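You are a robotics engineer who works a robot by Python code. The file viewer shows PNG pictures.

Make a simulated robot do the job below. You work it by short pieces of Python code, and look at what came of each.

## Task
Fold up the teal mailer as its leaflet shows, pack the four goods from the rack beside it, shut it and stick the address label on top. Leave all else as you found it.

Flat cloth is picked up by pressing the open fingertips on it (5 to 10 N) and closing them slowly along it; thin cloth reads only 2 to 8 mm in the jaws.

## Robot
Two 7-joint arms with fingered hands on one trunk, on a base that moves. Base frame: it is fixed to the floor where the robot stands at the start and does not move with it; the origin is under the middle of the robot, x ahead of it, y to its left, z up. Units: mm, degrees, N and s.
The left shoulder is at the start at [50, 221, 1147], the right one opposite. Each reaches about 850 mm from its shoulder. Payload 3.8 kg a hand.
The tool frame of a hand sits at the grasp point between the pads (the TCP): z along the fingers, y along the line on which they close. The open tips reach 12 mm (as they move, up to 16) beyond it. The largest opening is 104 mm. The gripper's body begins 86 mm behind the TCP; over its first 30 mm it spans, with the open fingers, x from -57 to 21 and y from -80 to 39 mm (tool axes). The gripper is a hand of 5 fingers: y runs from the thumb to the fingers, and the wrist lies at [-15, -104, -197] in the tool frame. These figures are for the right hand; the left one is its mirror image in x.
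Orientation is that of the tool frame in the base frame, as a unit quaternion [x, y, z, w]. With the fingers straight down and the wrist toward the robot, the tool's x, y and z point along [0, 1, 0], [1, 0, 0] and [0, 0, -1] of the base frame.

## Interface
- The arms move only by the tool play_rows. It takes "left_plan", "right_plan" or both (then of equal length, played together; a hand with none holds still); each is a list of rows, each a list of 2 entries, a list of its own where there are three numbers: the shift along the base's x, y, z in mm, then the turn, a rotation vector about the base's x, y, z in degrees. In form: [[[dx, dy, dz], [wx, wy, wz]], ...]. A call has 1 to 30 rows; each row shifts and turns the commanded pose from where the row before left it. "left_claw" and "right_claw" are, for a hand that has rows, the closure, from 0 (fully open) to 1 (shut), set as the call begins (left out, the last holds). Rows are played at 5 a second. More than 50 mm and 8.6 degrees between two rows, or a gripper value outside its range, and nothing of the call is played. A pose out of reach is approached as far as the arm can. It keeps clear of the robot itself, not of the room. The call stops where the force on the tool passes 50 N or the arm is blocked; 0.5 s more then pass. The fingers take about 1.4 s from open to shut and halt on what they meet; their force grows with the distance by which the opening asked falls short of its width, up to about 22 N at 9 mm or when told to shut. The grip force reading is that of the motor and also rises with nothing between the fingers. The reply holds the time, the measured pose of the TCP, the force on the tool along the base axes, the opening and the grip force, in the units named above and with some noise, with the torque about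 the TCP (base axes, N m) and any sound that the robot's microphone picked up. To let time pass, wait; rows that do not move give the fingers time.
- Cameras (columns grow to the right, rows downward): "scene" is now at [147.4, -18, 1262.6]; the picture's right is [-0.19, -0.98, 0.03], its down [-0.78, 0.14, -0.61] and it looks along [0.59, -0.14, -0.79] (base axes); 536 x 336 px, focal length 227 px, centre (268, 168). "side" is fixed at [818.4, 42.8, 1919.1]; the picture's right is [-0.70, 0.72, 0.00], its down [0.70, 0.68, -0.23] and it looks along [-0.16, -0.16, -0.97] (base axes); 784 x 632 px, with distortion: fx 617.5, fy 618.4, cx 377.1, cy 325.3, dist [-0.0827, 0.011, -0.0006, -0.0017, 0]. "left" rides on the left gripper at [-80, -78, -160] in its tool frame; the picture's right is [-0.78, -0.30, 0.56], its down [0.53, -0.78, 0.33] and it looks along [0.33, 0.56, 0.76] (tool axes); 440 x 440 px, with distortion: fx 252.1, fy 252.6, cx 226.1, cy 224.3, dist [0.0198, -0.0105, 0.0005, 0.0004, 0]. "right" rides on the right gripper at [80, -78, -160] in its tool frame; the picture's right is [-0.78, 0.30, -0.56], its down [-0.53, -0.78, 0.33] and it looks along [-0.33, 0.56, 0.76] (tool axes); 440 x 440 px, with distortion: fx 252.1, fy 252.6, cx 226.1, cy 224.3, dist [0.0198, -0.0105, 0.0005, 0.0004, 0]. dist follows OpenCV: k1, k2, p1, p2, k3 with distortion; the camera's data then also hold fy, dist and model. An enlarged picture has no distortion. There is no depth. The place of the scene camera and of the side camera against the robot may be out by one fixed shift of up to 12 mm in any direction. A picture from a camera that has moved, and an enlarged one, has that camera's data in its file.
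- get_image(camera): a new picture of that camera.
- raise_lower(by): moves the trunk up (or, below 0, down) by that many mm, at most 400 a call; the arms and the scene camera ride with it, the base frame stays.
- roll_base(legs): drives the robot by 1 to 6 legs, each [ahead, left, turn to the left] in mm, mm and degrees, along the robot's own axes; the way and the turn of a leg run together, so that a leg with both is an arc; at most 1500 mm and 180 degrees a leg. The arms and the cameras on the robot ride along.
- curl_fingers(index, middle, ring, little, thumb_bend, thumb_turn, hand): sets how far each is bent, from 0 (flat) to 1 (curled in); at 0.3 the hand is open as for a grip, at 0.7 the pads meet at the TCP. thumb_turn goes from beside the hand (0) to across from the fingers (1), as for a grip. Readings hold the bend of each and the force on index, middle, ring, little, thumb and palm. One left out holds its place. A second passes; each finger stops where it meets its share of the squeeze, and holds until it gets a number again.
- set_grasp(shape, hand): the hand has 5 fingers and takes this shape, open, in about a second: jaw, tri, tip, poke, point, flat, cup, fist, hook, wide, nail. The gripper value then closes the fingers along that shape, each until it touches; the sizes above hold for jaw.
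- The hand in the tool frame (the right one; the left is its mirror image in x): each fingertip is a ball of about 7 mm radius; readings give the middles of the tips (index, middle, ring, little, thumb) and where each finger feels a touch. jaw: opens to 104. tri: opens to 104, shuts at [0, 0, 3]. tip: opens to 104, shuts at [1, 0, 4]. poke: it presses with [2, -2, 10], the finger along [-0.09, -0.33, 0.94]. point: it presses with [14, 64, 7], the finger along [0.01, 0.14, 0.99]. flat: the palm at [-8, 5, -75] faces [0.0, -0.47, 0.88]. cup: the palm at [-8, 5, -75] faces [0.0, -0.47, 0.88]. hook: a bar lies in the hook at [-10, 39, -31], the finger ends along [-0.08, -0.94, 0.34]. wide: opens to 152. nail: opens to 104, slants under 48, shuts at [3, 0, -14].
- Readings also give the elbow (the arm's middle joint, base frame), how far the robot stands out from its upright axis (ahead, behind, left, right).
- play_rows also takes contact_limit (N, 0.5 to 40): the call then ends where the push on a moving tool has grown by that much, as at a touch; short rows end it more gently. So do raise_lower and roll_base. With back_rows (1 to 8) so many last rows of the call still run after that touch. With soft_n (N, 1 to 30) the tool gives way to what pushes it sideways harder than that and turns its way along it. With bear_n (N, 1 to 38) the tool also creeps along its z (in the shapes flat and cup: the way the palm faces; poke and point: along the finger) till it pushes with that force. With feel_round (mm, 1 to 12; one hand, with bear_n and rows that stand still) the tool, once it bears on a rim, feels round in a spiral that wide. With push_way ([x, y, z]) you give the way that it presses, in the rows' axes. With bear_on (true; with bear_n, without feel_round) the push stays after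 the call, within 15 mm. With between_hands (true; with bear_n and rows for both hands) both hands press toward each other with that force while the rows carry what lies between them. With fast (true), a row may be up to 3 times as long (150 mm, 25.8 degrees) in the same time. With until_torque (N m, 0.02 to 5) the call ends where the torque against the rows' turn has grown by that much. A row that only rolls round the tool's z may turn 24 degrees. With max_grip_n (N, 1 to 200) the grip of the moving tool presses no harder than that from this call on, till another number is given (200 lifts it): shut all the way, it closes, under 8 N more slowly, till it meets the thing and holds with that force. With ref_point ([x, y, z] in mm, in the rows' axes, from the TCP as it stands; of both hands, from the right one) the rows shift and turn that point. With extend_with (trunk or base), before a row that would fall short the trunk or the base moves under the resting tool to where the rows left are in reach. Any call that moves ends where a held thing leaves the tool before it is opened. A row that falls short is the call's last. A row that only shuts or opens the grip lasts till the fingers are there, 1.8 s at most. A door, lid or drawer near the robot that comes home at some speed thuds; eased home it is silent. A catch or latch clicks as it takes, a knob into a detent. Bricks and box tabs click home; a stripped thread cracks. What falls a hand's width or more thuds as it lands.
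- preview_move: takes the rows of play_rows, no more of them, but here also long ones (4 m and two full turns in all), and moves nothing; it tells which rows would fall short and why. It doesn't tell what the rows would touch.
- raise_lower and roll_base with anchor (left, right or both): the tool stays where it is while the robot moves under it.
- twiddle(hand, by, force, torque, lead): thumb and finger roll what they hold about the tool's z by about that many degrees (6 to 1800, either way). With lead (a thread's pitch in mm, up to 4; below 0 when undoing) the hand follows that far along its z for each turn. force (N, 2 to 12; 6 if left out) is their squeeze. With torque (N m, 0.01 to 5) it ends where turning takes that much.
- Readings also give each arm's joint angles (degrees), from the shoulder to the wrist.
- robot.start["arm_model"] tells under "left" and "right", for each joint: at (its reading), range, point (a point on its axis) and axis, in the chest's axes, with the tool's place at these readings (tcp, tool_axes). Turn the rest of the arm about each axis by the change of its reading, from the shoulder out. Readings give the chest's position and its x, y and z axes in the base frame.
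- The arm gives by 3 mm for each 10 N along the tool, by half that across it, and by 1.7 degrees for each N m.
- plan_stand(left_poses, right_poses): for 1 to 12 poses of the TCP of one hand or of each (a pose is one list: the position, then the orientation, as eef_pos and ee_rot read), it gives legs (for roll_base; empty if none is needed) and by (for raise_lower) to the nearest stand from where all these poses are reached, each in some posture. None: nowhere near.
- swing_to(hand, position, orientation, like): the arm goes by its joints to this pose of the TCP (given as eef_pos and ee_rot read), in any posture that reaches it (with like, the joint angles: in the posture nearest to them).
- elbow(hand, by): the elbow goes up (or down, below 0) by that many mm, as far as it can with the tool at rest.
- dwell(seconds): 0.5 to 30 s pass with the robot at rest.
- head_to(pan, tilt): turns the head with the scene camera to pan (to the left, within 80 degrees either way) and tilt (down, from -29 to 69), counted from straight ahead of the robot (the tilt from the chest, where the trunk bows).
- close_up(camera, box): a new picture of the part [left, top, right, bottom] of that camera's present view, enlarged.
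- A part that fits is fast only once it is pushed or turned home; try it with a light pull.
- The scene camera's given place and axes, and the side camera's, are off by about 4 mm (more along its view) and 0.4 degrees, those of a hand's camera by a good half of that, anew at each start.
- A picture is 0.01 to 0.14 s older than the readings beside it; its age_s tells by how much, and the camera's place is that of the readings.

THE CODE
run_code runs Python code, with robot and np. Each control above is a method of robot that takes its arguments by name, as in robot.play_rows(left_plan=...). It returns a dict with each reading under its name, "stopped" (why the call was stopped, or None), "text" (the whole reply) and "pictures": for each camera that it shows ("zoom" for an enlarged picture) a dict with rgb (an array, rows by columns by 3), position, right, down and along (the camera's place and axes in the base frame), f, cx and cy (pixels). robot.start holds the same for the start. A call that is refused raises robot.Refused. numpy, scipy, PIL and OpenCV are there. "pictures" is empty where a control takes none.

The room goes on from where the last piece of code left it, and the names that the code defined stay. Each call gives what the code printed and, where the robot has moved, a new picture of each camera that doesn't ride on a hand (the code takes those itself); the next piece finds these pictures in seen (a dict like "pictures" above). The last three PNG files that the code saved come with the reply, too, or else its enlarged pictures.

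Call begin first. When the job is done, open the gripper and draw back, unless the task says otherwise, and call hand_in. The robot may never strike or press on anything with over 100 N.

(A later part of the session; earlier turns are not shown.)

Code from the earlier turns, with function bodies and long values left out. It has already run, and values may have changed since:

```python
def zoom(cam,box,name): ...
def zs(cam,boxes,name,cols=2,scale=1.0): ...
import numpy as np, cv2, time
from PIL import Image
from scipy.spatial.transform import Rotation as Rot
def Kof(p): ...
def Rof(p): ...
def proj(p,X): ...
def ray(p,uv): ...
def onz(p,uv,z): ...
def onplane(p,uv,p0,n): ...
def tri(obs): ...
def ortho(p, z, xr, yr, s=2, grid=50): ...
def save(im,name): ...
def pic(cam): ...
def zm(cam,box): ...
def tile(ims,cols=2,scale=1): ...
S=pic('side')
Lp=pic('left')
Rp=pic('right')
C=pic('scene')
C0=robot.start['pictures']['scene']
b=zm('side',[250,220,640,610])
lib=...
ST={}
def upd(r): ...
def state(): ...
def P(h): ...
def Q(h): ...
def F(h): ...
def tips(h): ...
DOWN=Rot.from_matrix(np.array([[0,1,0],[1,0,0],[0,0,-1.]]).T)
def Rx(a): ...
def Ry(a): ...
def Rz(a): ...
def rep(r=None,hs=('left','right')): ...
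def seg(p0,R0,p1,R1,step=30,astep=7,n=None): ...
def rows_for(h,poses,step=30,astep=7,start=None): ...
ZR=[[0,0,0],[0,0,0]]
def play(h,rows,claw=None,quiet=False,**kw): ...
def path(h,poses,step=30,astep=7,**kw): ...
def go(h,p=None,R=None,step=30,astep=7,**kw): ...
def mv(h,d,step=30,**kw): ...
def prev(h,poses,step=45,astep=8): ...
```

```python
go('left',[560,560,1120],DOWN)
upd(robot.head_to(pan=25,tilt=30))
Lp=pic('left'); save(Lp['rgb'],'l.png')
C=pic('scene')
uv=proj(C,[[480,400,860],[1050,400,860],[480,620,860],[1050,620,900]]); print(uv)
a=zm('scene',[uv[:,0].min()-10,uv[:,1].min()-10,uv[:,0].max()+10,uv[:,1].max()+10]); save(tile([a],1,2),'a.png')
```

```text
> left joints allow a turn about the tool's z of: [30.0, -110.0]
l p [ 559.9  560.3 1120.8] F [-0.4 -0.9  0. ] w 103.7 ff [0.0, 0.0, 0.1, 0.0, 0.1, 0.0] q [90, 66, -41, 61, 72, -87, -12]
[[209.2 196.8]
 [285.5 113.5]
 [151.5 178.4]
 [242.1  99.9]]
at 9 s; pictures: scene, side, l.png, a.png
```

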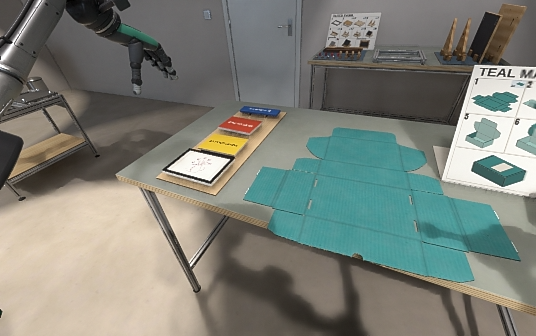

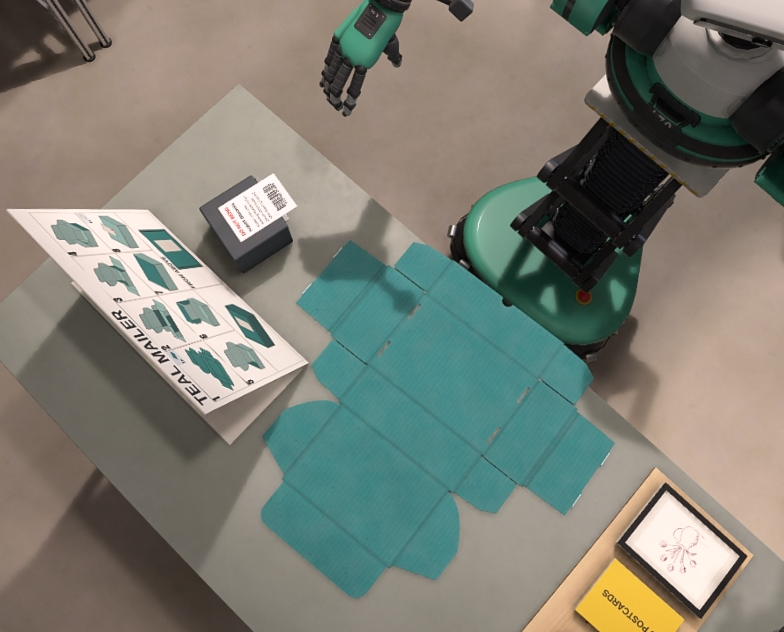

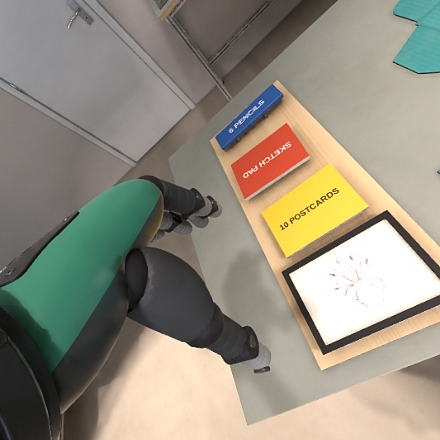

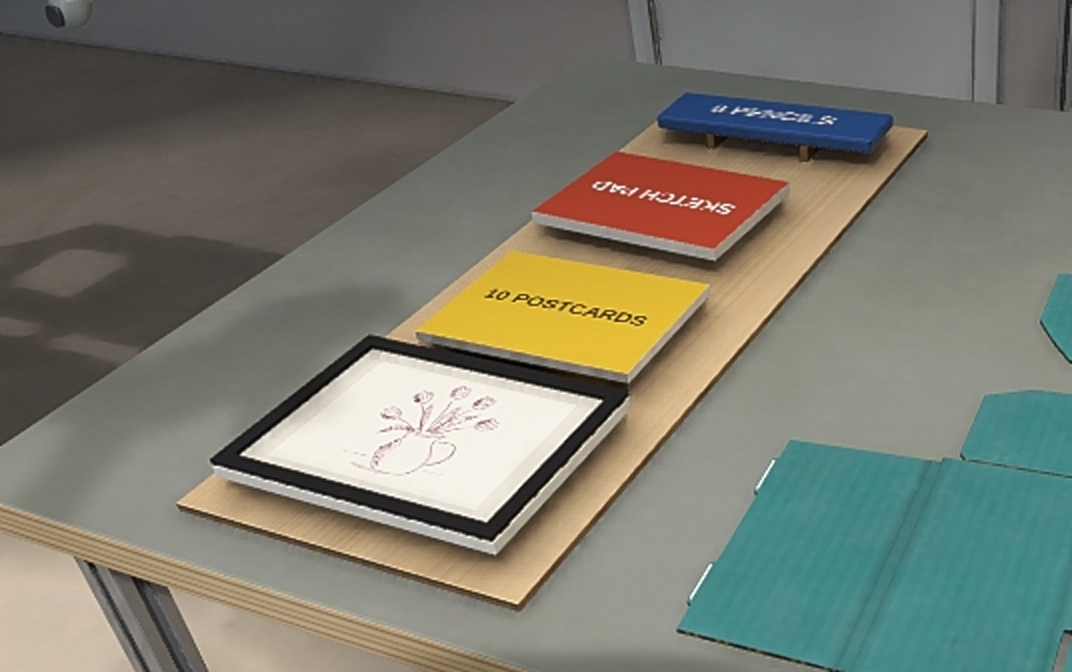

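```python
go('left',[480,330,1120],DOWN,quiet=True)
upd(robot.head_to(pan=35,tilt=12))
FT={}
for b in [0,0.1,0.2,0.3,0.4,0.5,0.6,0.7,0.8,0.9,1.0]:
    r=upd(robot.curl_fingers(index=b,middle=b,ring=b,little=b,thumb_bend=0,thumb_turn=0,hand='left'))
    FT[b]=np.array(ST['left_fingertips']); print(b,ST['left_bend'],ST['left_fingertips'])
r=upd(robot.curl_fingers(index=0,middle=0,ring=0,little=0,hand='left'))
TT={}
for t in [0,0.33,0.66,1.0]:
    for b in [0,0.3,0.5,0.7,1.0]:
        r=upd(robot.curl_fingers(thumb_bend=b,thumb_turn=t,hand='left'))
        TT[t,b]=np.array(ST['left_fingertips'][4]); print(t,b,ST['left_bend'][4:],ST['left_fingertips'][4])
ims=[]
for s in ['jaw','flat','point','poke','hook','nail','wide','tip','fist']:
    r=upd(robot.set_grasp(shape=s,hand='left'))
    print(s,ST['left_bend'],ST['left_fingertips'])
    C=pic('scene'); u=proj(C,[P('left')+[-20,0,60]])[0]
    ims.append(zm('scene',[u[0]-95,u[1]-60,u[0]+95,u[1]+60]))
save(tile(ims,3),'a.png')
```

```text
0 [0.23, 0.07, 0.01, 0.05, 0.03, 0.73] [[-9.5, 67.1, -1.7], [9.7, 97.9, -13.2], [32.5, 96.8, -23.1], [51.9, 73.1, -32.6], [-42.1, -78.8, -14.6]]
0.1 [0.18, 0.1, 0.1, 0.07, 0.07, 0.43] [[-8.7, 73.2, -4.3], [9.9, 92.3, -6.6], [31.1, 87.0, -13.7], [49.8, 72.0, -31.8], [-79.7, -69.4, -37.4]]
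0.2 [0.2, 0.2, 0.2, 0.2, 0.01, 0.18] [[-7.3, 73.0, -3.7], [11.0, 76.4, -0.2], [28.0, 74.0, -5.3], [45.2, 66.2, -23.7], [-100.4, -56.5, -66.3]]
0.3 [0.3, 0.3, 0.3, 0.3, 0.0, 0.0] [[-6.2, 59.3, 3.0], [11.3, 58.6, 3.8], [26.9, 59.8, 0.1], [43.7, 57.3, -18.8], [-106.4, -45.6, -89.5]]
0.4 [0.39, 0.39, 0.4, 0.4, 0.0, 0.0] [[-5.8, 47.3, 4.4], [11.2, 46.9, 4.0], [28.4, 47.1, 0.3], [42.5, 45.9, -14.5], [-106.4, -45.6, -89.5]]
0.5 [0.5, 0.5, 0.5, 0.45, 0.0, 0.0] [[-6.2, 33.2, 3.7], [10.7, 32.5, 3.7], [28.4, 33.5, 0.2], [44.5, 42.4, -13.1], [-106.4, -45.6, -89.5]]
0.6 [0.59, 0.6, 0.6, 0.53, 0.0, 0.0] [[-6.0, 20.1, 3.9], [10.7, 20.0, 3.8], [28.8, 21.2, -0.1], [42.5, 29.5, -10.6], [-106.4, -45.6, -89.5]]
0.7 [0.7, 0.7, 0.7, 0.66, 0.0, 0.0] [[-6.5, 7.2, 4.1], [11.2, 8.7, 4.0], [26.9, 7.3, 0.6], [40.9, 14.2, -11.0], [-106.4, -45.6, -89.5]]
0.8 [0.75, 0.78, 0.78, 0.73, 0.0, 0.0] [[-4.1, -3.7, -2.9], [9.8, -7.4, -10.2], [25.2, -9.6, -14.7], [40.7, 1.8, -15.3], [-106.4, -45.6, -89.5]]
0.9 [0.81, 0.87, 0.87, 0.81, 0.0, 0.0] [[-3.0, -13.7, -17.0], [9.3, -16.2, -31.8], [23.6, -17.7, -37.6], [35.0, -12.3, -26.2], [-106.4, -45.6, -89.5]]
1.0 [0.88, 0.96, 0.96, 0.87, 0.0, 0.0] [[-4.0, -17.7, -32.2], [8.8, -13.1, -50.9], [24.2, -14.7, -56.4], [30.7, -19.1, -40.4], [-106.4, -45.6, -89.5]]
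0 0 [0.0, 0.0] [-106.4, -45.6, -89.5]
0 0.3 [0.29, 0.01] [-108.0, -27.8, -80.0]
0 0.5 [0.4, 0.1] [-101.2, -4.1, -74.0]
0 0.7 [0.33, 0.06] [-97.2, 13.6, -70.0]
0 1.0 [0.94, 0.22] [-61.7, 40.4, -54.4]
0.33 0 [0.24, 0.27] [-90.0, -50.6, -41.1]
0.33 0.3 [0.29, 0.31] [-89.0, -48.7, -38.1]
0.33 0.5 [0.46, 0.29] [-83.2, -24.9, -32.9]
0.33 0.7 [0.72, 0.29] [-74.1, 0.0, -27.0]
0.33 1.0 [1.0, 0.28] [-35.0, 37.5, -41.9]
0.66 0 [0.33, 0.34] [-82.6, -46.2, -30.2]
0.66 0.3 [0.31, 0.64] [-51.5, -60.2, -9.5]
0.66 0.5 [0.32, 0.68] [-48.7, -51.3, -4.7]
0.66 0.7 [0.77, 0.58] [-44.1, -17.5, -1.5]
0.66 1.0 [1.0, 0.33] [-32.5, 31.2, -27.5]
1.0 0 [0.32, 0.39] [-77.1, -48.4, -24.3]
1.0 0.3 [0.32, 0.87] [-20.2, -61.0, 0.4]
1.0 0.5 [0.32, 1.0] [2.2, -51.0, 3.1]
1.0 0.7 [0.32, 1.0] [2.0, -18.4, 5.6]
1.0 1.0 [0.77, 0.86] [-5.0, 14.7, -4.2]
jaw [0.31, 0.31, 0.32, 0.36, 0.34, 0.98] [[-6.1, 57.3, 2.6], [10.9, 57.8, 4.3], [27.3, 56.6, -0.4], [42.1, 51.3, -16.3], [-0.5, -55.7, 3.2]]
flat [0.0, 0.01, 0.02, 0.07, 0.33, 0.12] [[-12.5, 95.4, -22.7], [10.7, 105.1, -17.6], [31.8, 94.1, -21.1], [52.7, 71.4, -30.5], [-48.7, 52.8, -45.3]]
point [0.27, 0.99, 0.97, 0.96, 0.97, 0.61] [[-14.3, 64.4, -0.6], [10.1, -7.0, -56.4], [23.7, -10.2, -59.1], [38.9, -11.0, -60.5], [-18.4, 34.7, -28.7]]
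poke [0.68, 0.9, 0.92, 0.93, 1.0, 0.93] [[-1.5, 3.7, 3.6], [8.8, -3.0, -42.5], [24.8, -7.5, -51.2], [37.7, -8.6, -55.6], [-11.2, 0.1, -39.5]]
hook [0.58, 0.47, 0.54, 0.63, 0.77, 0.15] [[-7.3, 34.0, -16.1], [11.2, 41.5, -7.9], [27.8, 33.6, -14.4], [46.9, 24.9, -29.1], [-46.1, 50.7, -42.4]]
nail [0.31, 0.91, 0.92, 0.94, 0.32, 0.91] [[-0.2, 57.1, 3.2], [9.1, -3.3, -45.4], [24.6, -7.1, -50.3], [37.2, -8.4, -59.2], [-7.5, -54.5, 4.0]]
wide [0.15, 0.2, 0.19, 0.12, 0.0, 1.0] [[-5.3, 81.5, -11.9], [11.1, 76.7, -11.3], [29.1, 75.4, -12.1], [47.6, 70.6, -29.2], [0.7, -83.3, -13.8]]
tip [0.31, 0.91, 0.92, 0.92, 0.36, 0.98] [[-0.1, 59.4, 1.5], [8.5, -3.1, -44.1], [25.8, -6.8, -51.1], [36.6, -9.2, -55.0], [-0.2, -60.5, 1.0]]
fist [0.99, 0.97, 0.97, 0.97, 0.87, 0.63] [[-6.5, -6.4, -56.8], [9.2, -8.0, -52.0], [24.6, -10.2, -58.3], [36.8, -8.8, -61.9], [-22.6, 20.1, -18.5]]
at 61 s; pictures: scene, side, a.png
```

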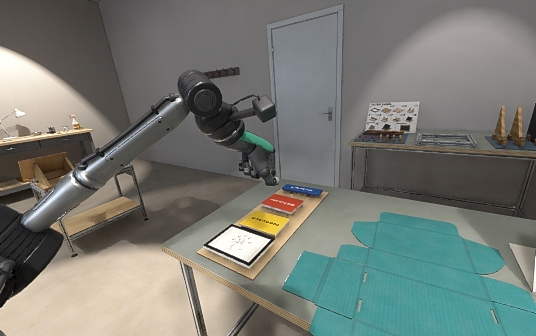

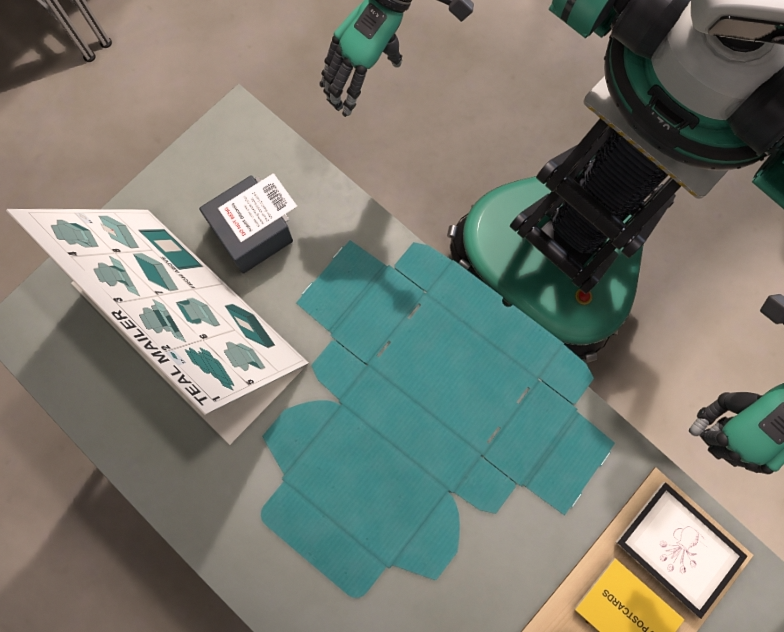

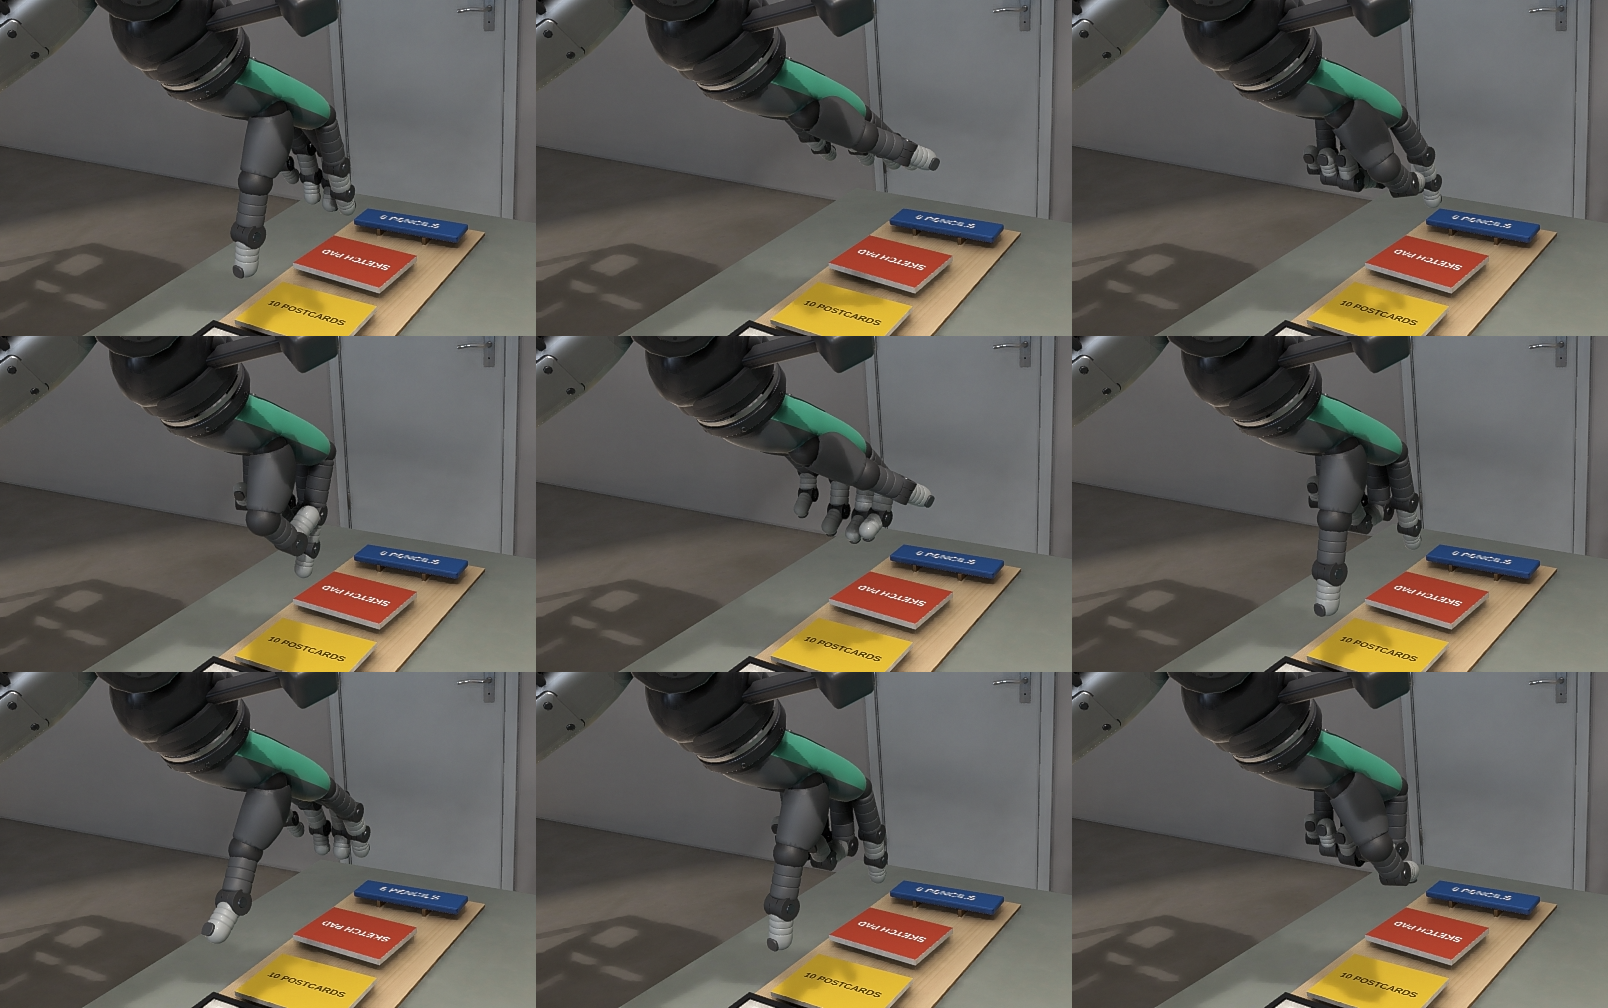

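```python
upd(robot.set_grasp(shape='jaw',hand='left'))
upd(robot.head_to(pan=5,tilt=32))
C=pic('scene')
def zat(cam,X,w,asp=None,p=None):
    p=p or pic(cam); u=proj(p,[X])[0]; H,W=p['rgb'].shape[:2]; h=w*H/W
    l=min(max(u[0]-w/2,0),W-w); t=min(max(u[1]-h/2,0),H-h)
    return zm(cam,[l,t,l+w,t+h])
ims=[zat('scene',X,70,p=C) for X in ([520,270,858],[450,10,858],[560,-240,858],[470,170,858],[760,190,858],[620,140,858])]
save(tile(ims,2,1.4),'a.png')
S=pic('side')
ims=[zat('side',X,90,p=S) for X in ([540,270,858],[660,-240,858],[690,-95,858],[775,150,858])]
save(tile(ims,2,1),'b.png')
```

```text
at 63 s; pictures: scene, side, a.png, b.png
```

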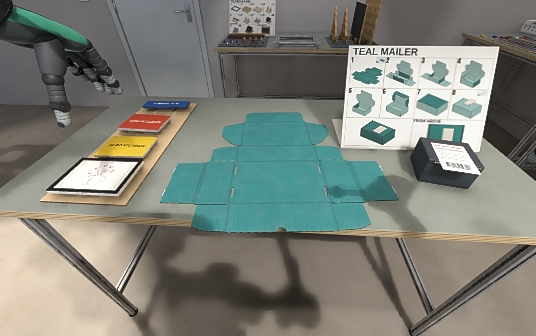

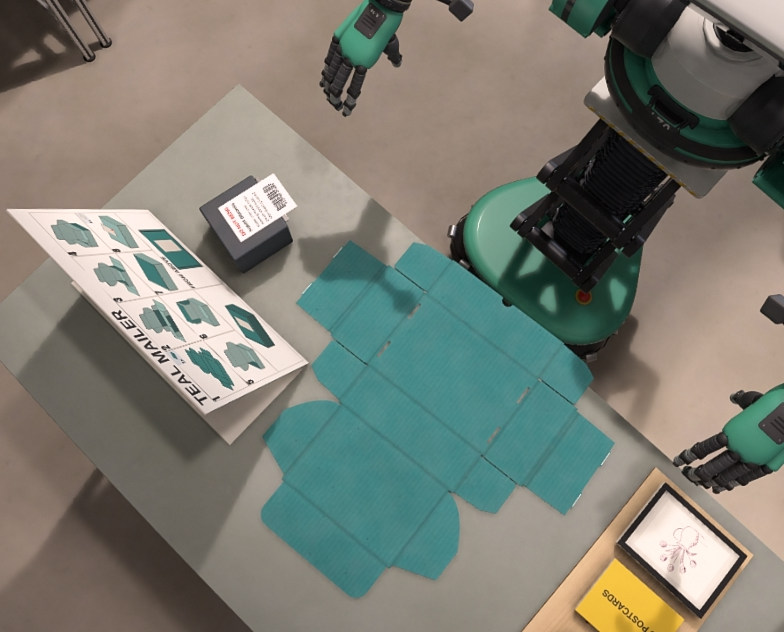

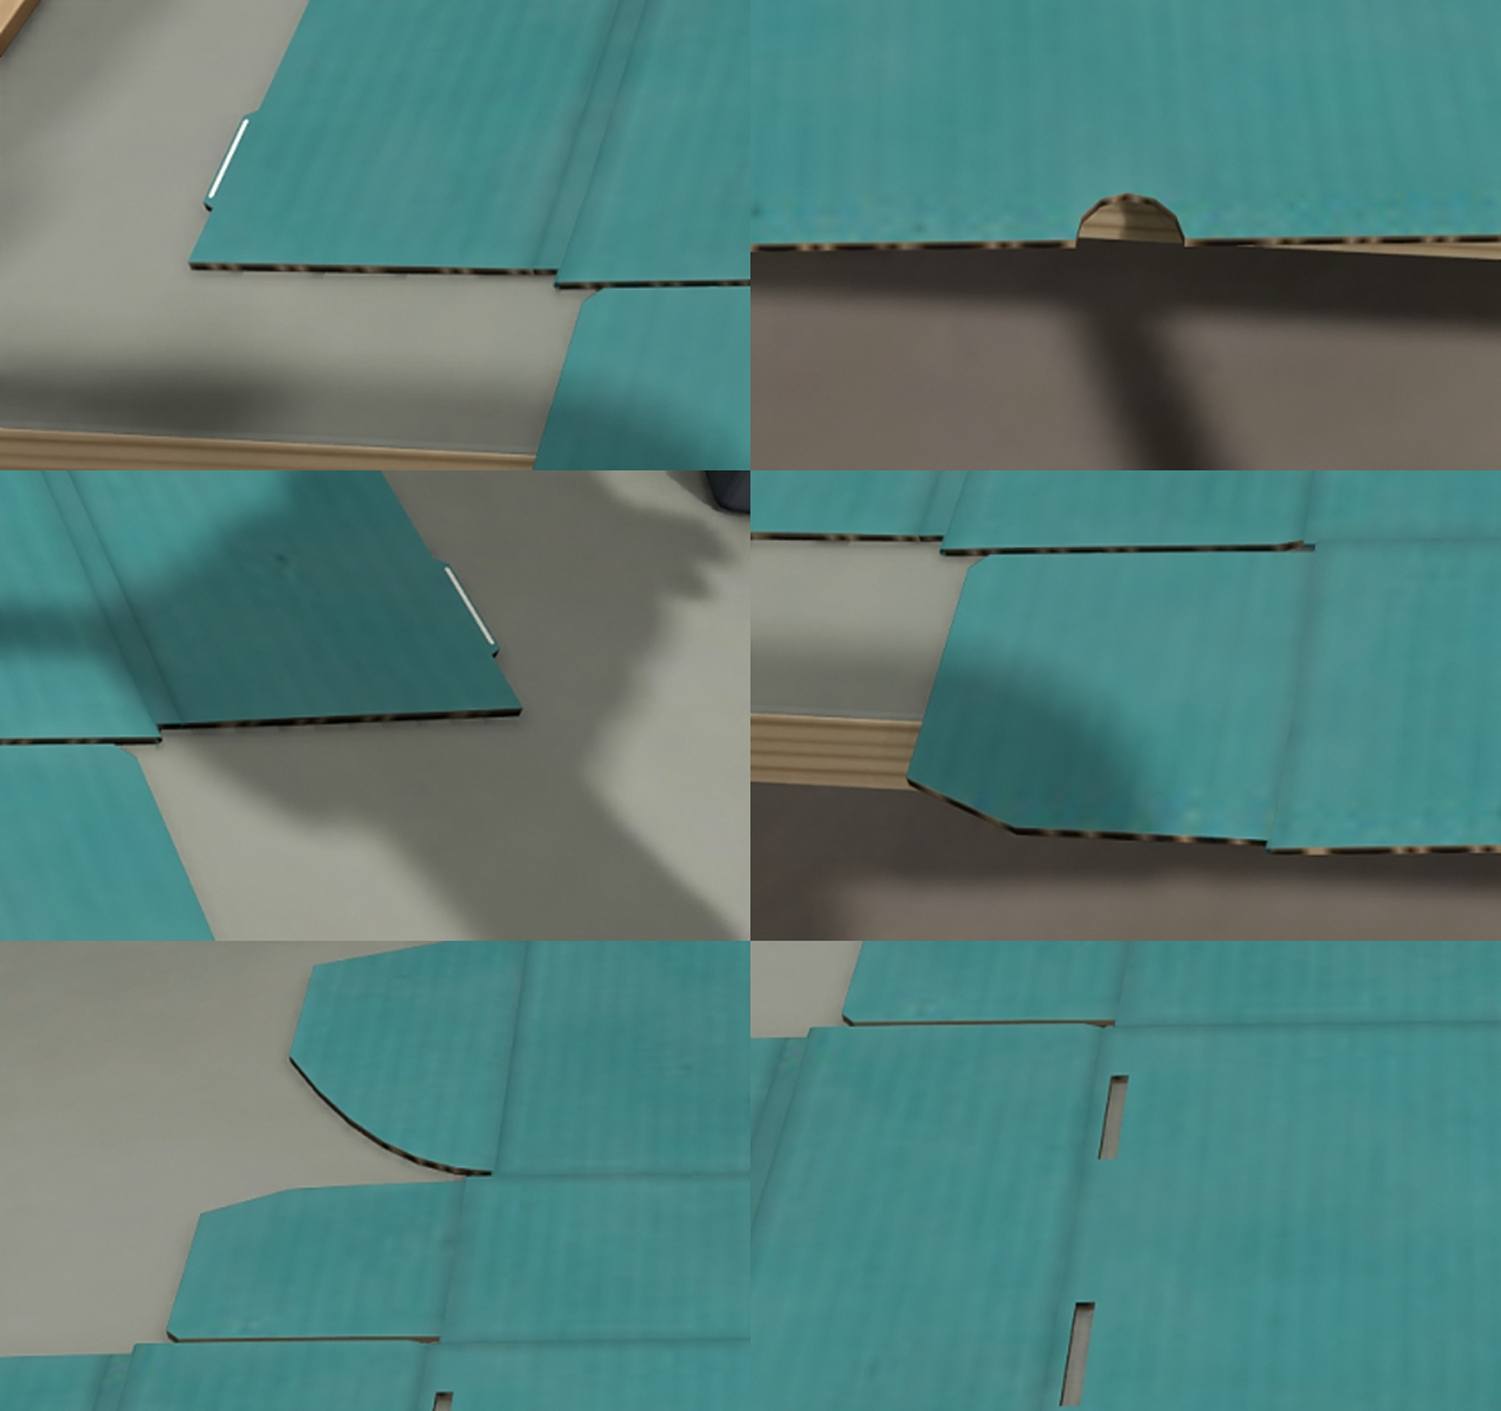

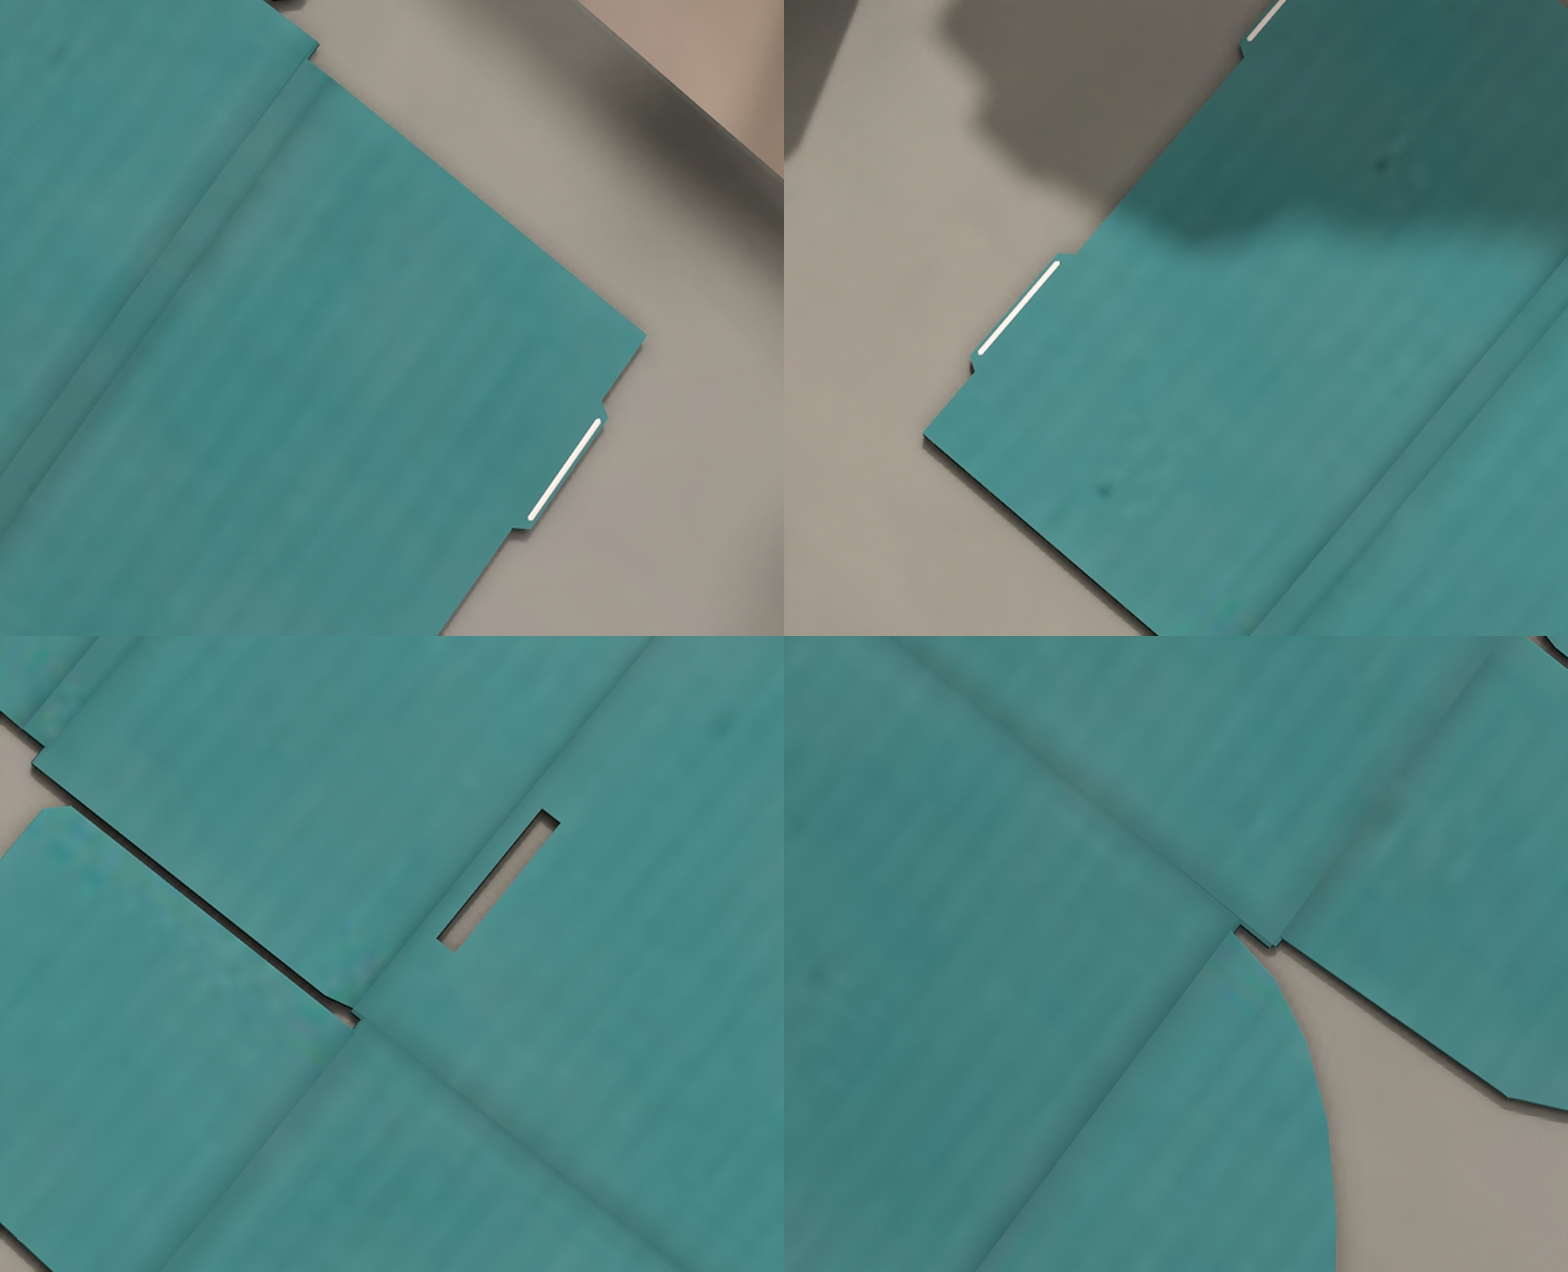

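```python
lib = r'''
from scipy.optimize import least_squares
AM=robot.start['arm_model']
def fk_chest(h,q):
    m=AM[h]; R=np.eye(3); t=np.zeros(3); pts=[]
    for i in range(7):
        a=np.array(m['axis'][i],float); a/=np.linalg.norm(a); p=np.array(m['point'][i],float)
        pts.append(R@p+t)
        th=np.radians(q[i]-m['at'][i]); K=np.array([[0,-a[2],a[1]],[a[2],0,-a[0]],[-a[1],a[0],0]])
        Ri=np.eye(3)+np.sin(th)*K+(1-np.cos(th))*K@K
        t=R@(p-Ri@p)+t; R=R@Ri
    return R@np.array(m['tcp'])+t, R@np.array(m['tool_axes']).T, np.array(pts)
def chest(): return np.array(ST['chest position'],float), np.array(ST['chest axes'],float).T
def fk(h,q,ch=None):
    c,A=ch or chest(); p,R,pts=fk_chest(h,q)
    return c+A@p, A@R, c+pts@A.T
def margin(h,q):
    rg=np.array(AM[h]['range']); return np.minimum(q-rg[:,0],rg[:,1]-q)
def ik(h,p,R,q0=None,ch=None,wq=0.02):
    rg=np.array(AM[h]['range']); q0=np.clip(np.array(ST[h+'_joint angles'] if q0 is None else q0,float),rg[:,0]+.5,rg[:,1]-.5)
    Rm=R.as_matrix(); ch=ch or chest()
    def f(q):
        pp,RR,_=fk(h,q,ch); E=RR@Rm.T
        return np.r_[pp-p, 150*(E-np.eye(3)).ravel(), wq*(q-q0), 0.1*np.maximum(0,15-margin(h,q))]
    s=least_squares(f,q0,bounds=(rg[:,0],rg[:,1]),max_nfev=60)
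    pp,RR,pts=fk(h,s.x,ch)
    return s.x, np.linalg.norm(pp-p), np.degrees(Rot.from_matrix(RR@Rm.T).magnitude()), pts
def ikpath(h,poses,q0=None,ch=None,verbose=True):
    q=q0; out=[]
    for p,R in poses:
        q,e,a,pts=ik(h,np.array(p,float),R,q,ch); out.append((q,e,a,pts))
        if verbose: print(np.round(p),'q',np.round(q).astype(int),'err %.1f %.1f'%(e,a),'marg %.0f'%margin(h,q).min(),'elbow',np.round(pts[3]),'wrist',np.round(pts[5]))
    return out
def ikall(h,p,R,n=20,ch=None,seed=0):
    rg=np.array(AM[h]['range']); rs=np.random.RandomState(seed); sols=[]
    for i in range(n):
        q,e,a,pts=ik(h,np.array(p,float),R,rs.uniform(rg[:,0],rg[:,1]),ch,wq=0.002)
        if e<2 and a<1: sols.append((margin(h,q).min(),q,pts))
    sols.sort(key=lambda s:-s[0]); return sols
def frame(y=None,z=None,x=None):
    n=lambda v:np.array(v,float)/np.linalg.norm(v)
    z=n(z)
    if y is not None:
        y=np.array(y,float); y=n(y-z*(y@z)); x=np.cross(y,z)
    else:
        x=np.array(x,float); x=n(x-z*(x@z)); y=np.cross(z,x)
    return Rot.from_matrix(np.c_[x,y,z])
def zat(cam,X,w,p=None):
    p=p or pic(cam); u=proj(p,[X])[0]; H,W=p['rgb'].shape[:2]; h=w*H/W
    l=min(max(u[0]-w/2,0),W-w); t=min(max(u[1]-h/2,0),H-h)
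    return zm(cam,[l,t,l+w,t+h])
'''
open('lib2.py','w').write(lib); exec(lib)
state()
for h in('left','right'):
    p,R,pts=fk(h,np.array(ST[h+'_joint angles'])); print(p,P(h),np.degrees((Rot.from_matrix(R)*Q(h).inv()).magnitude()),pts[3],ST[h+'_elbow']); print(Q(h).inv().apply(pts-p))
print(ST['chest position'],ST['robot x, y, heading'])
# handshake pose for left: tool x down
Rh=frame(x=[0,0,-1],z=[0.5,-0.85,0])
print(Rh.as_matrix())
ikpath('left',[([560,150,1100],Rh)])
prev('left',[([560,150,1100],Rh)])
```

```text
[ 481.7  330.3 1117.5] [ 483.3  328.5 1118.3] 0.13908167735317256 [ 144.7  500.2 1140.9] [145.6, 498.8, 1139.0]
[[-177.1 -431.2  -27.2]
 [-108.1 -431.2  -27.1]
 [ -23.2 -410.3  -21.3]
 [ 169.9 -337.   -23.7]
 [ 136.9 -251.3  -82.4]
 [  15.2 -104.  -197.4]
 [  15.2  -71.1 -153.4]]
[ 405.8 -365.  1064.2] [ 406.5 -365.9 1064.5] 0.08098702503681778 [ -10.9 -485.  1253.9] [-11.3, -485.8, 1253.6]
[[ 214.  -355.3  -79.6]
 [ 145.  -355.3  -79.6]
 [  67.5 -382.  -110.4]
 [-120.  -416.7 -189.8]
 [-102.9 -309.7 -201. ]
 [ -15.  -104.8 -197.2]
 [ -14.9  -71.6 -153.2]]
[11.2, 1.0, 1149.3] [-3.2, 2.2, 0.0]
[[ 0.   0.9  0.5]
 [ 0.   0.5 -0.9]
 [-1.   0.   0. ]]
[ 560  150 1100] q [ 17  15   3 128  38 -47  78] err 0.0 0.0 marg 16 elbow [123. 301. 870.] wrist [ 370.  267. 1085.]
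every row is in reach
left fingertips at the last pose, as now bent (base frame): [[608.0, 178.0, 1108.0], [610.0, 177.0, 1091.0], [609.0, 181.0, 1075.0], [597.0, 196.0, 1059.0], [506.0, 119.0, 1101.0]]
at 64 s; pictures: scene, side
```

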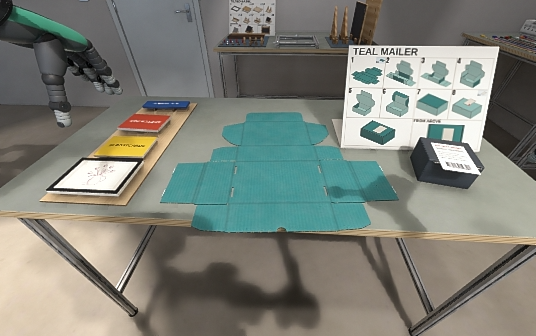

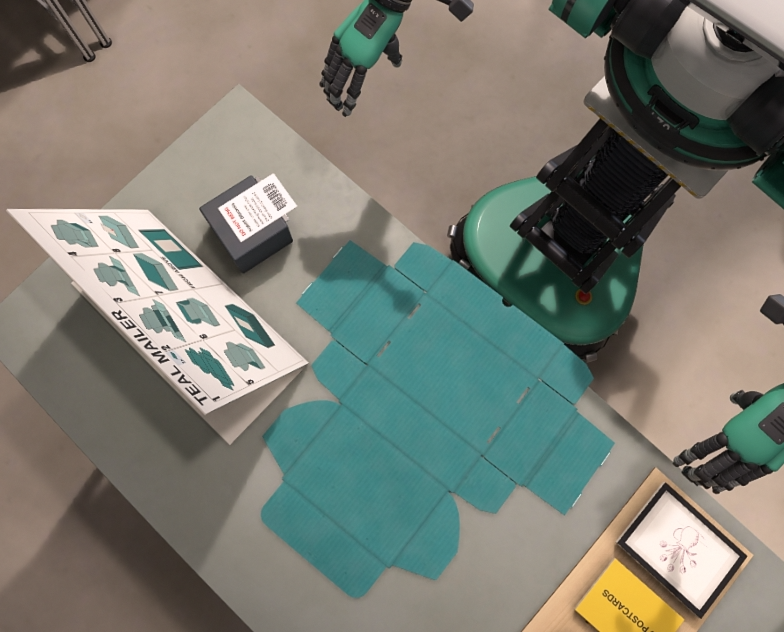

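```python
go('left',[600,120,1150],Rh)
def prof(p,h,x0,yr=(-130,130),zr=(-200,30),s=2.4):
    ys=np.arange(yr[0],yr[1],1/s); zs_=np.arange(zr[0],zr[1],1/s)
    Z,Y=np.meshgrid(zs_,ys,indexing='ij')
    W=P(h)+Q(h).apply(np.c_[np.full(Y.size,x0),Y.ravel(),Z.ravel()])
    uv=proj(p,W).astype(np.float32)
    im=np.ascontiguousarray(cv2.remap(p['rgb'],uv[:,0].reshape(Y.shape),uv[:,1].reshape(Y.shape),cv2.INTER_CUBIC))
    for y in range(-120,130,20):
        for z in range(-200,30,20):
            cv2.drawMarker(im,(int((y-yr[0])*s),int((z-zr[0])*s)),(255,255,0) if (y%100 or z%100) else (255,0,0),cv2.MARKER_CROSS,4 if (y%100 or z%100) else 10,1)
    for t in ST[h+'_fingertips']:
        cv2.circle(im,(int((t[1]-yr[0])*s),int((t[2]-zr[0])*s)),int(7*s),(255,0,255),1)
    return im
ims=[]; CAL=[]
def shot():
    state(); z=zat('side',P('left')+Q('left').apply([0,-10,-70]),330); ims.append(prof(z,'left',-5)); CAL.append((z,tips('left'))); print(ST['left_bend'],ST['left_fingertips'])
shot()
play('left',[ZR]*8,claw=1,quiet=True); shot()
for s in ['flat','point','poke']:
    upd(robot.set_grasp(shape=s,hand='left')); shot()
upd(robot.set_grasp(shape='nail',hand='left'));play('left',[ZR]*8,claw=0.8,quiet=True); shot()
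save(tile(ims,3),'a.png')
```

```text
> left joints allow a turn about the tool's z of: [360.0, -150.0]
l p [ 595.7  122.5 1151.9] F [0.8 0.2 0.5] w 98.4 ff [0.1, 0.1, 0.0, 0.0, 0.0, 0.1] q [45, 54, -32, 122, 20, -34, 136]
[0.3, 0.3, 0.3, 0.3, 0.34, 0.97] [[-6.2, 57.6, 2.8], [11.1, 59.2, 4.1], [27.1, 59.8, 1.0], [42.8, 56.9, -18.3], [0.6, -60.3, 1.2]]
[0.7, 0.71, 0.71, 0.45, 0.71, 1.0] [[-5.1, 4.4, 4.3], [10.0, 1.7, 2.9], [26.9, 2.2, -0.2], [43.1, 41.9, -12.2], [0.6, -0.6, 0.9]]
[0.01, 0.0, 0.01, 0.03, 0.32, 0.0] [[-11.2, 95.3, -24.1], [10.4, 106.1, -18.4], [33.5, 96.7, -24.5], [55.2, 73.7, -31.8], [-41.2, 57.3, -47.1]]
[0.29, 1.0, 1.0, 1.0, 0.99, 0.87] [[-13.8, 62.6, -0.8], [9.4, -6.7, -57.1], [24.9, -9.3, -62.1], [36.9, -10.3, -66.9], [-17.9, 30.5, -26.8]]
[0.71, 0.93, 0.95, 0.96, 1.0, 1.0] [[-2.0, 0.8, 3.4], [8.8, -3.5, -46.8], [25.3, -6.2, -54.8], [36.5, -8.1, -61.1], [-7.6, -3.3, -41.2]]
[0.72, 0.93, 0.95, 0.96, 0.5, 1.0] [[-2.7, 18.2, -13.0], [8.8, -3.5, -46.8], [25.3, -6.2, -54.8], [36.6, -7.9, -62.1], [-2.5, -18.9, -14.7]]
at 83 s; pictures: scene, side, a.png
```

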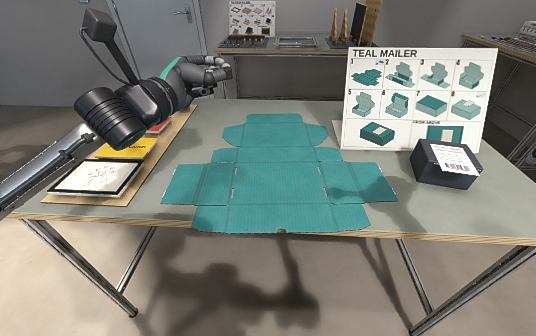

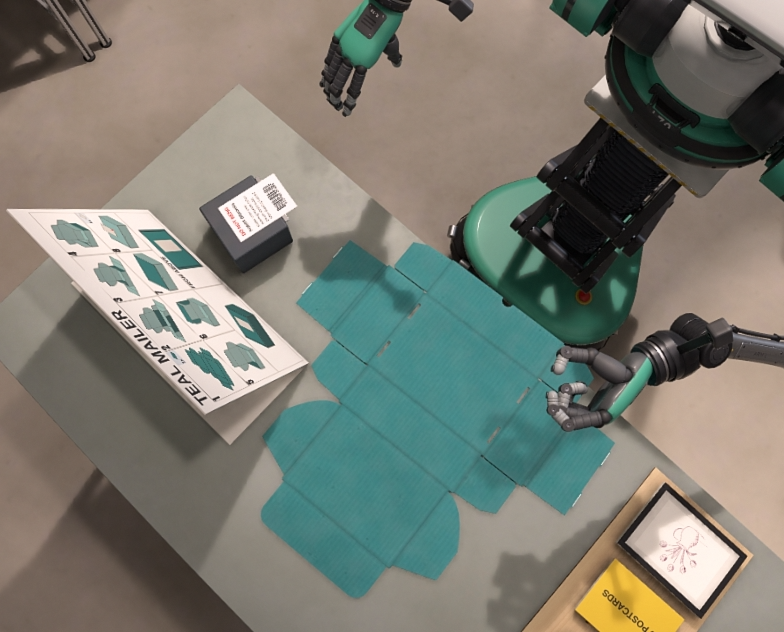

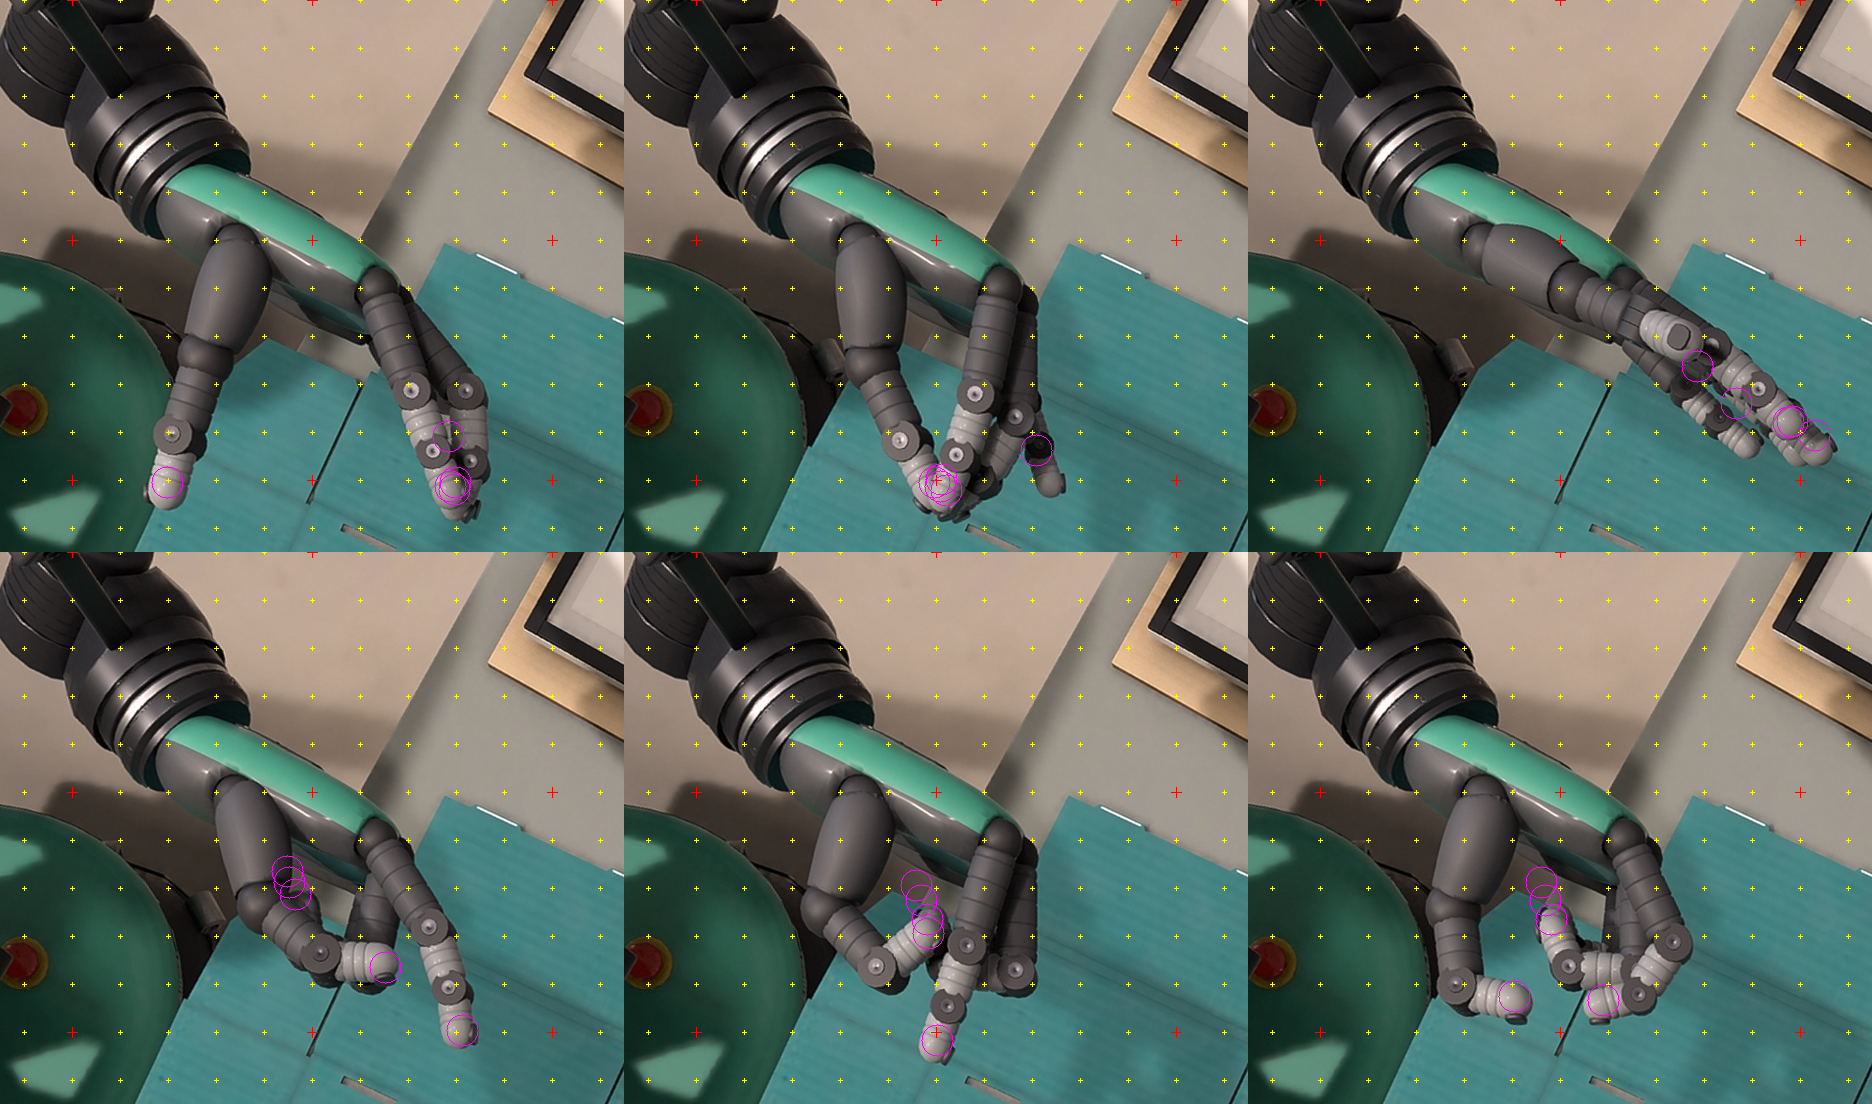

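```python
go('left',[480,330,1120],DOWN,quiet=True)
upd(robot.set_grasp(shape='jaw',hand='left'))
for psi in (30,60,95):
    print(psi); 
    s=ikall('right',[610,20,868],Rz(psi)*DOWN,n=8)
    for m,q,pts in s[:2]: print(round(m),np.round(q),pts[3],pts[5])
for psi in (0,-30,-60):
  for pit in (0,-30):
    print('L',psi,pit); 
    R=Rz(psi)*Ry(pit)*DOWN
    s=ikall('left',np.array([455,90,845])-R.apply([10,105,-18]),R,n=8)
    for m,q,pts in s[:2]: print(round(m),np.round(q),pts[3],pts[5])
S=pic('side')
zs_=[zat('side',X,160,p=S) for X in ([540,230,858],[560,-180,858],[760,160,858],[790,-110,858])]
o=[ortho(z,858,(c[0]-100,c[0]+100),(c[1]-110,c[1]+110),s=4,grid=20) for z,c in zip(zs_,([540,230,858],[560,-180,858],[760,160,858],[790,-110,858]))]
save(tile([o[2],o[3],o[0],o[1]],2),'a.png')
```

```text
30
36 [ 62.  13. -51.  80.  37. -71.  18.] [ 295.  -266.5  990.2] [ 527.   -45.2 1065.3]
32 [  99.   21. -105.   80. -111.   45. -140.] [ 333.7 -300.3 1142.9] [ 526.9  -45.2 1065.3]
60
31 [ 61.   8. -40.  69.  53. -74. -25.] [ 297.4 -245.1  989.2] [ 570.7  -78.  1065.3]
15 [ 106.   17. -118.   69.  -58.   34.  157.] [ 336.8 -283.3 1172.9] [ 570.6  -78.  1065.3]
95
30 [  94.    7. -100.   39.  -49.   66.  106.] [ 343.2 -227.8 1118.9] [ 633.9  -82.8 1065.3]
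24 [ 75.   1. -43.  39.  74. -83. -70.] [ 328.1 -203.9 1051.5] [ 634.   -82.8 1065.3]
L 0 0
2 [ 13.  31. -44. 142.  -3. -98.  52.] [ 94.2 354.3 889.1] [ 245.6   95.  1024.2]
2 [-15.  -8. -28. 142. -28. -86.  10.] [-37.8 166.6 872.7] [ 245.6   95.  1024.2]
L 0 -30
13 [  55.   46. -108.  131.  -33.  -92.  104.] [208.2 410.3 986.9] [184.   95.  895.5]
13 [-38.  -8. -23. 131. -46. -25.  27.] [-135.3  169.1  926.4] [184.   95.  895.5]
L -30 0
1 [-10.  -8.  -3. 143.  10. -93. -28.] [-10.3 178.5 863.3] [ 276.2  199.1 1024.2]
1 [ 13.  61. -33. 143.  34. -66.  32.] [ 90.4 469.4 995.5] [ 276.2  199.1 1024.2]
L -30 -30
11 [-30.  -8.   4. 133.  49. -47. -59.] [-102.9  182.5  900.3] [222.8 229.9 895.4]
11 [-27.  37. -12. 133.  17. -21.   5.] [-60.1 393.  936.8] [222.8 229.9 895.5]
L -60 0
17 [ 21.  68. -30. 127.  75. -55. -19.] [ 103.1  486.2 1032.4] [ 354.6  273.9 1024.2]
15 [   6.   12.    5.  127.   46. -100.  -44.] [ 68.6 286.9 861.6] [ 354.6  273.9 1024.2]
L -60 -30
29 [ -4.  62. -20. 115. 119. -27. -78.] [ 48.5 474.8 999.5] [323.9 327.2 895.4]
29 [ 47.  78. -81. 115.  -2.  16.  55.] [ 112.3  500.  1079.2] [323.8 327.2 895.5]
at 90 s; pictures: scene, side, a.png
```

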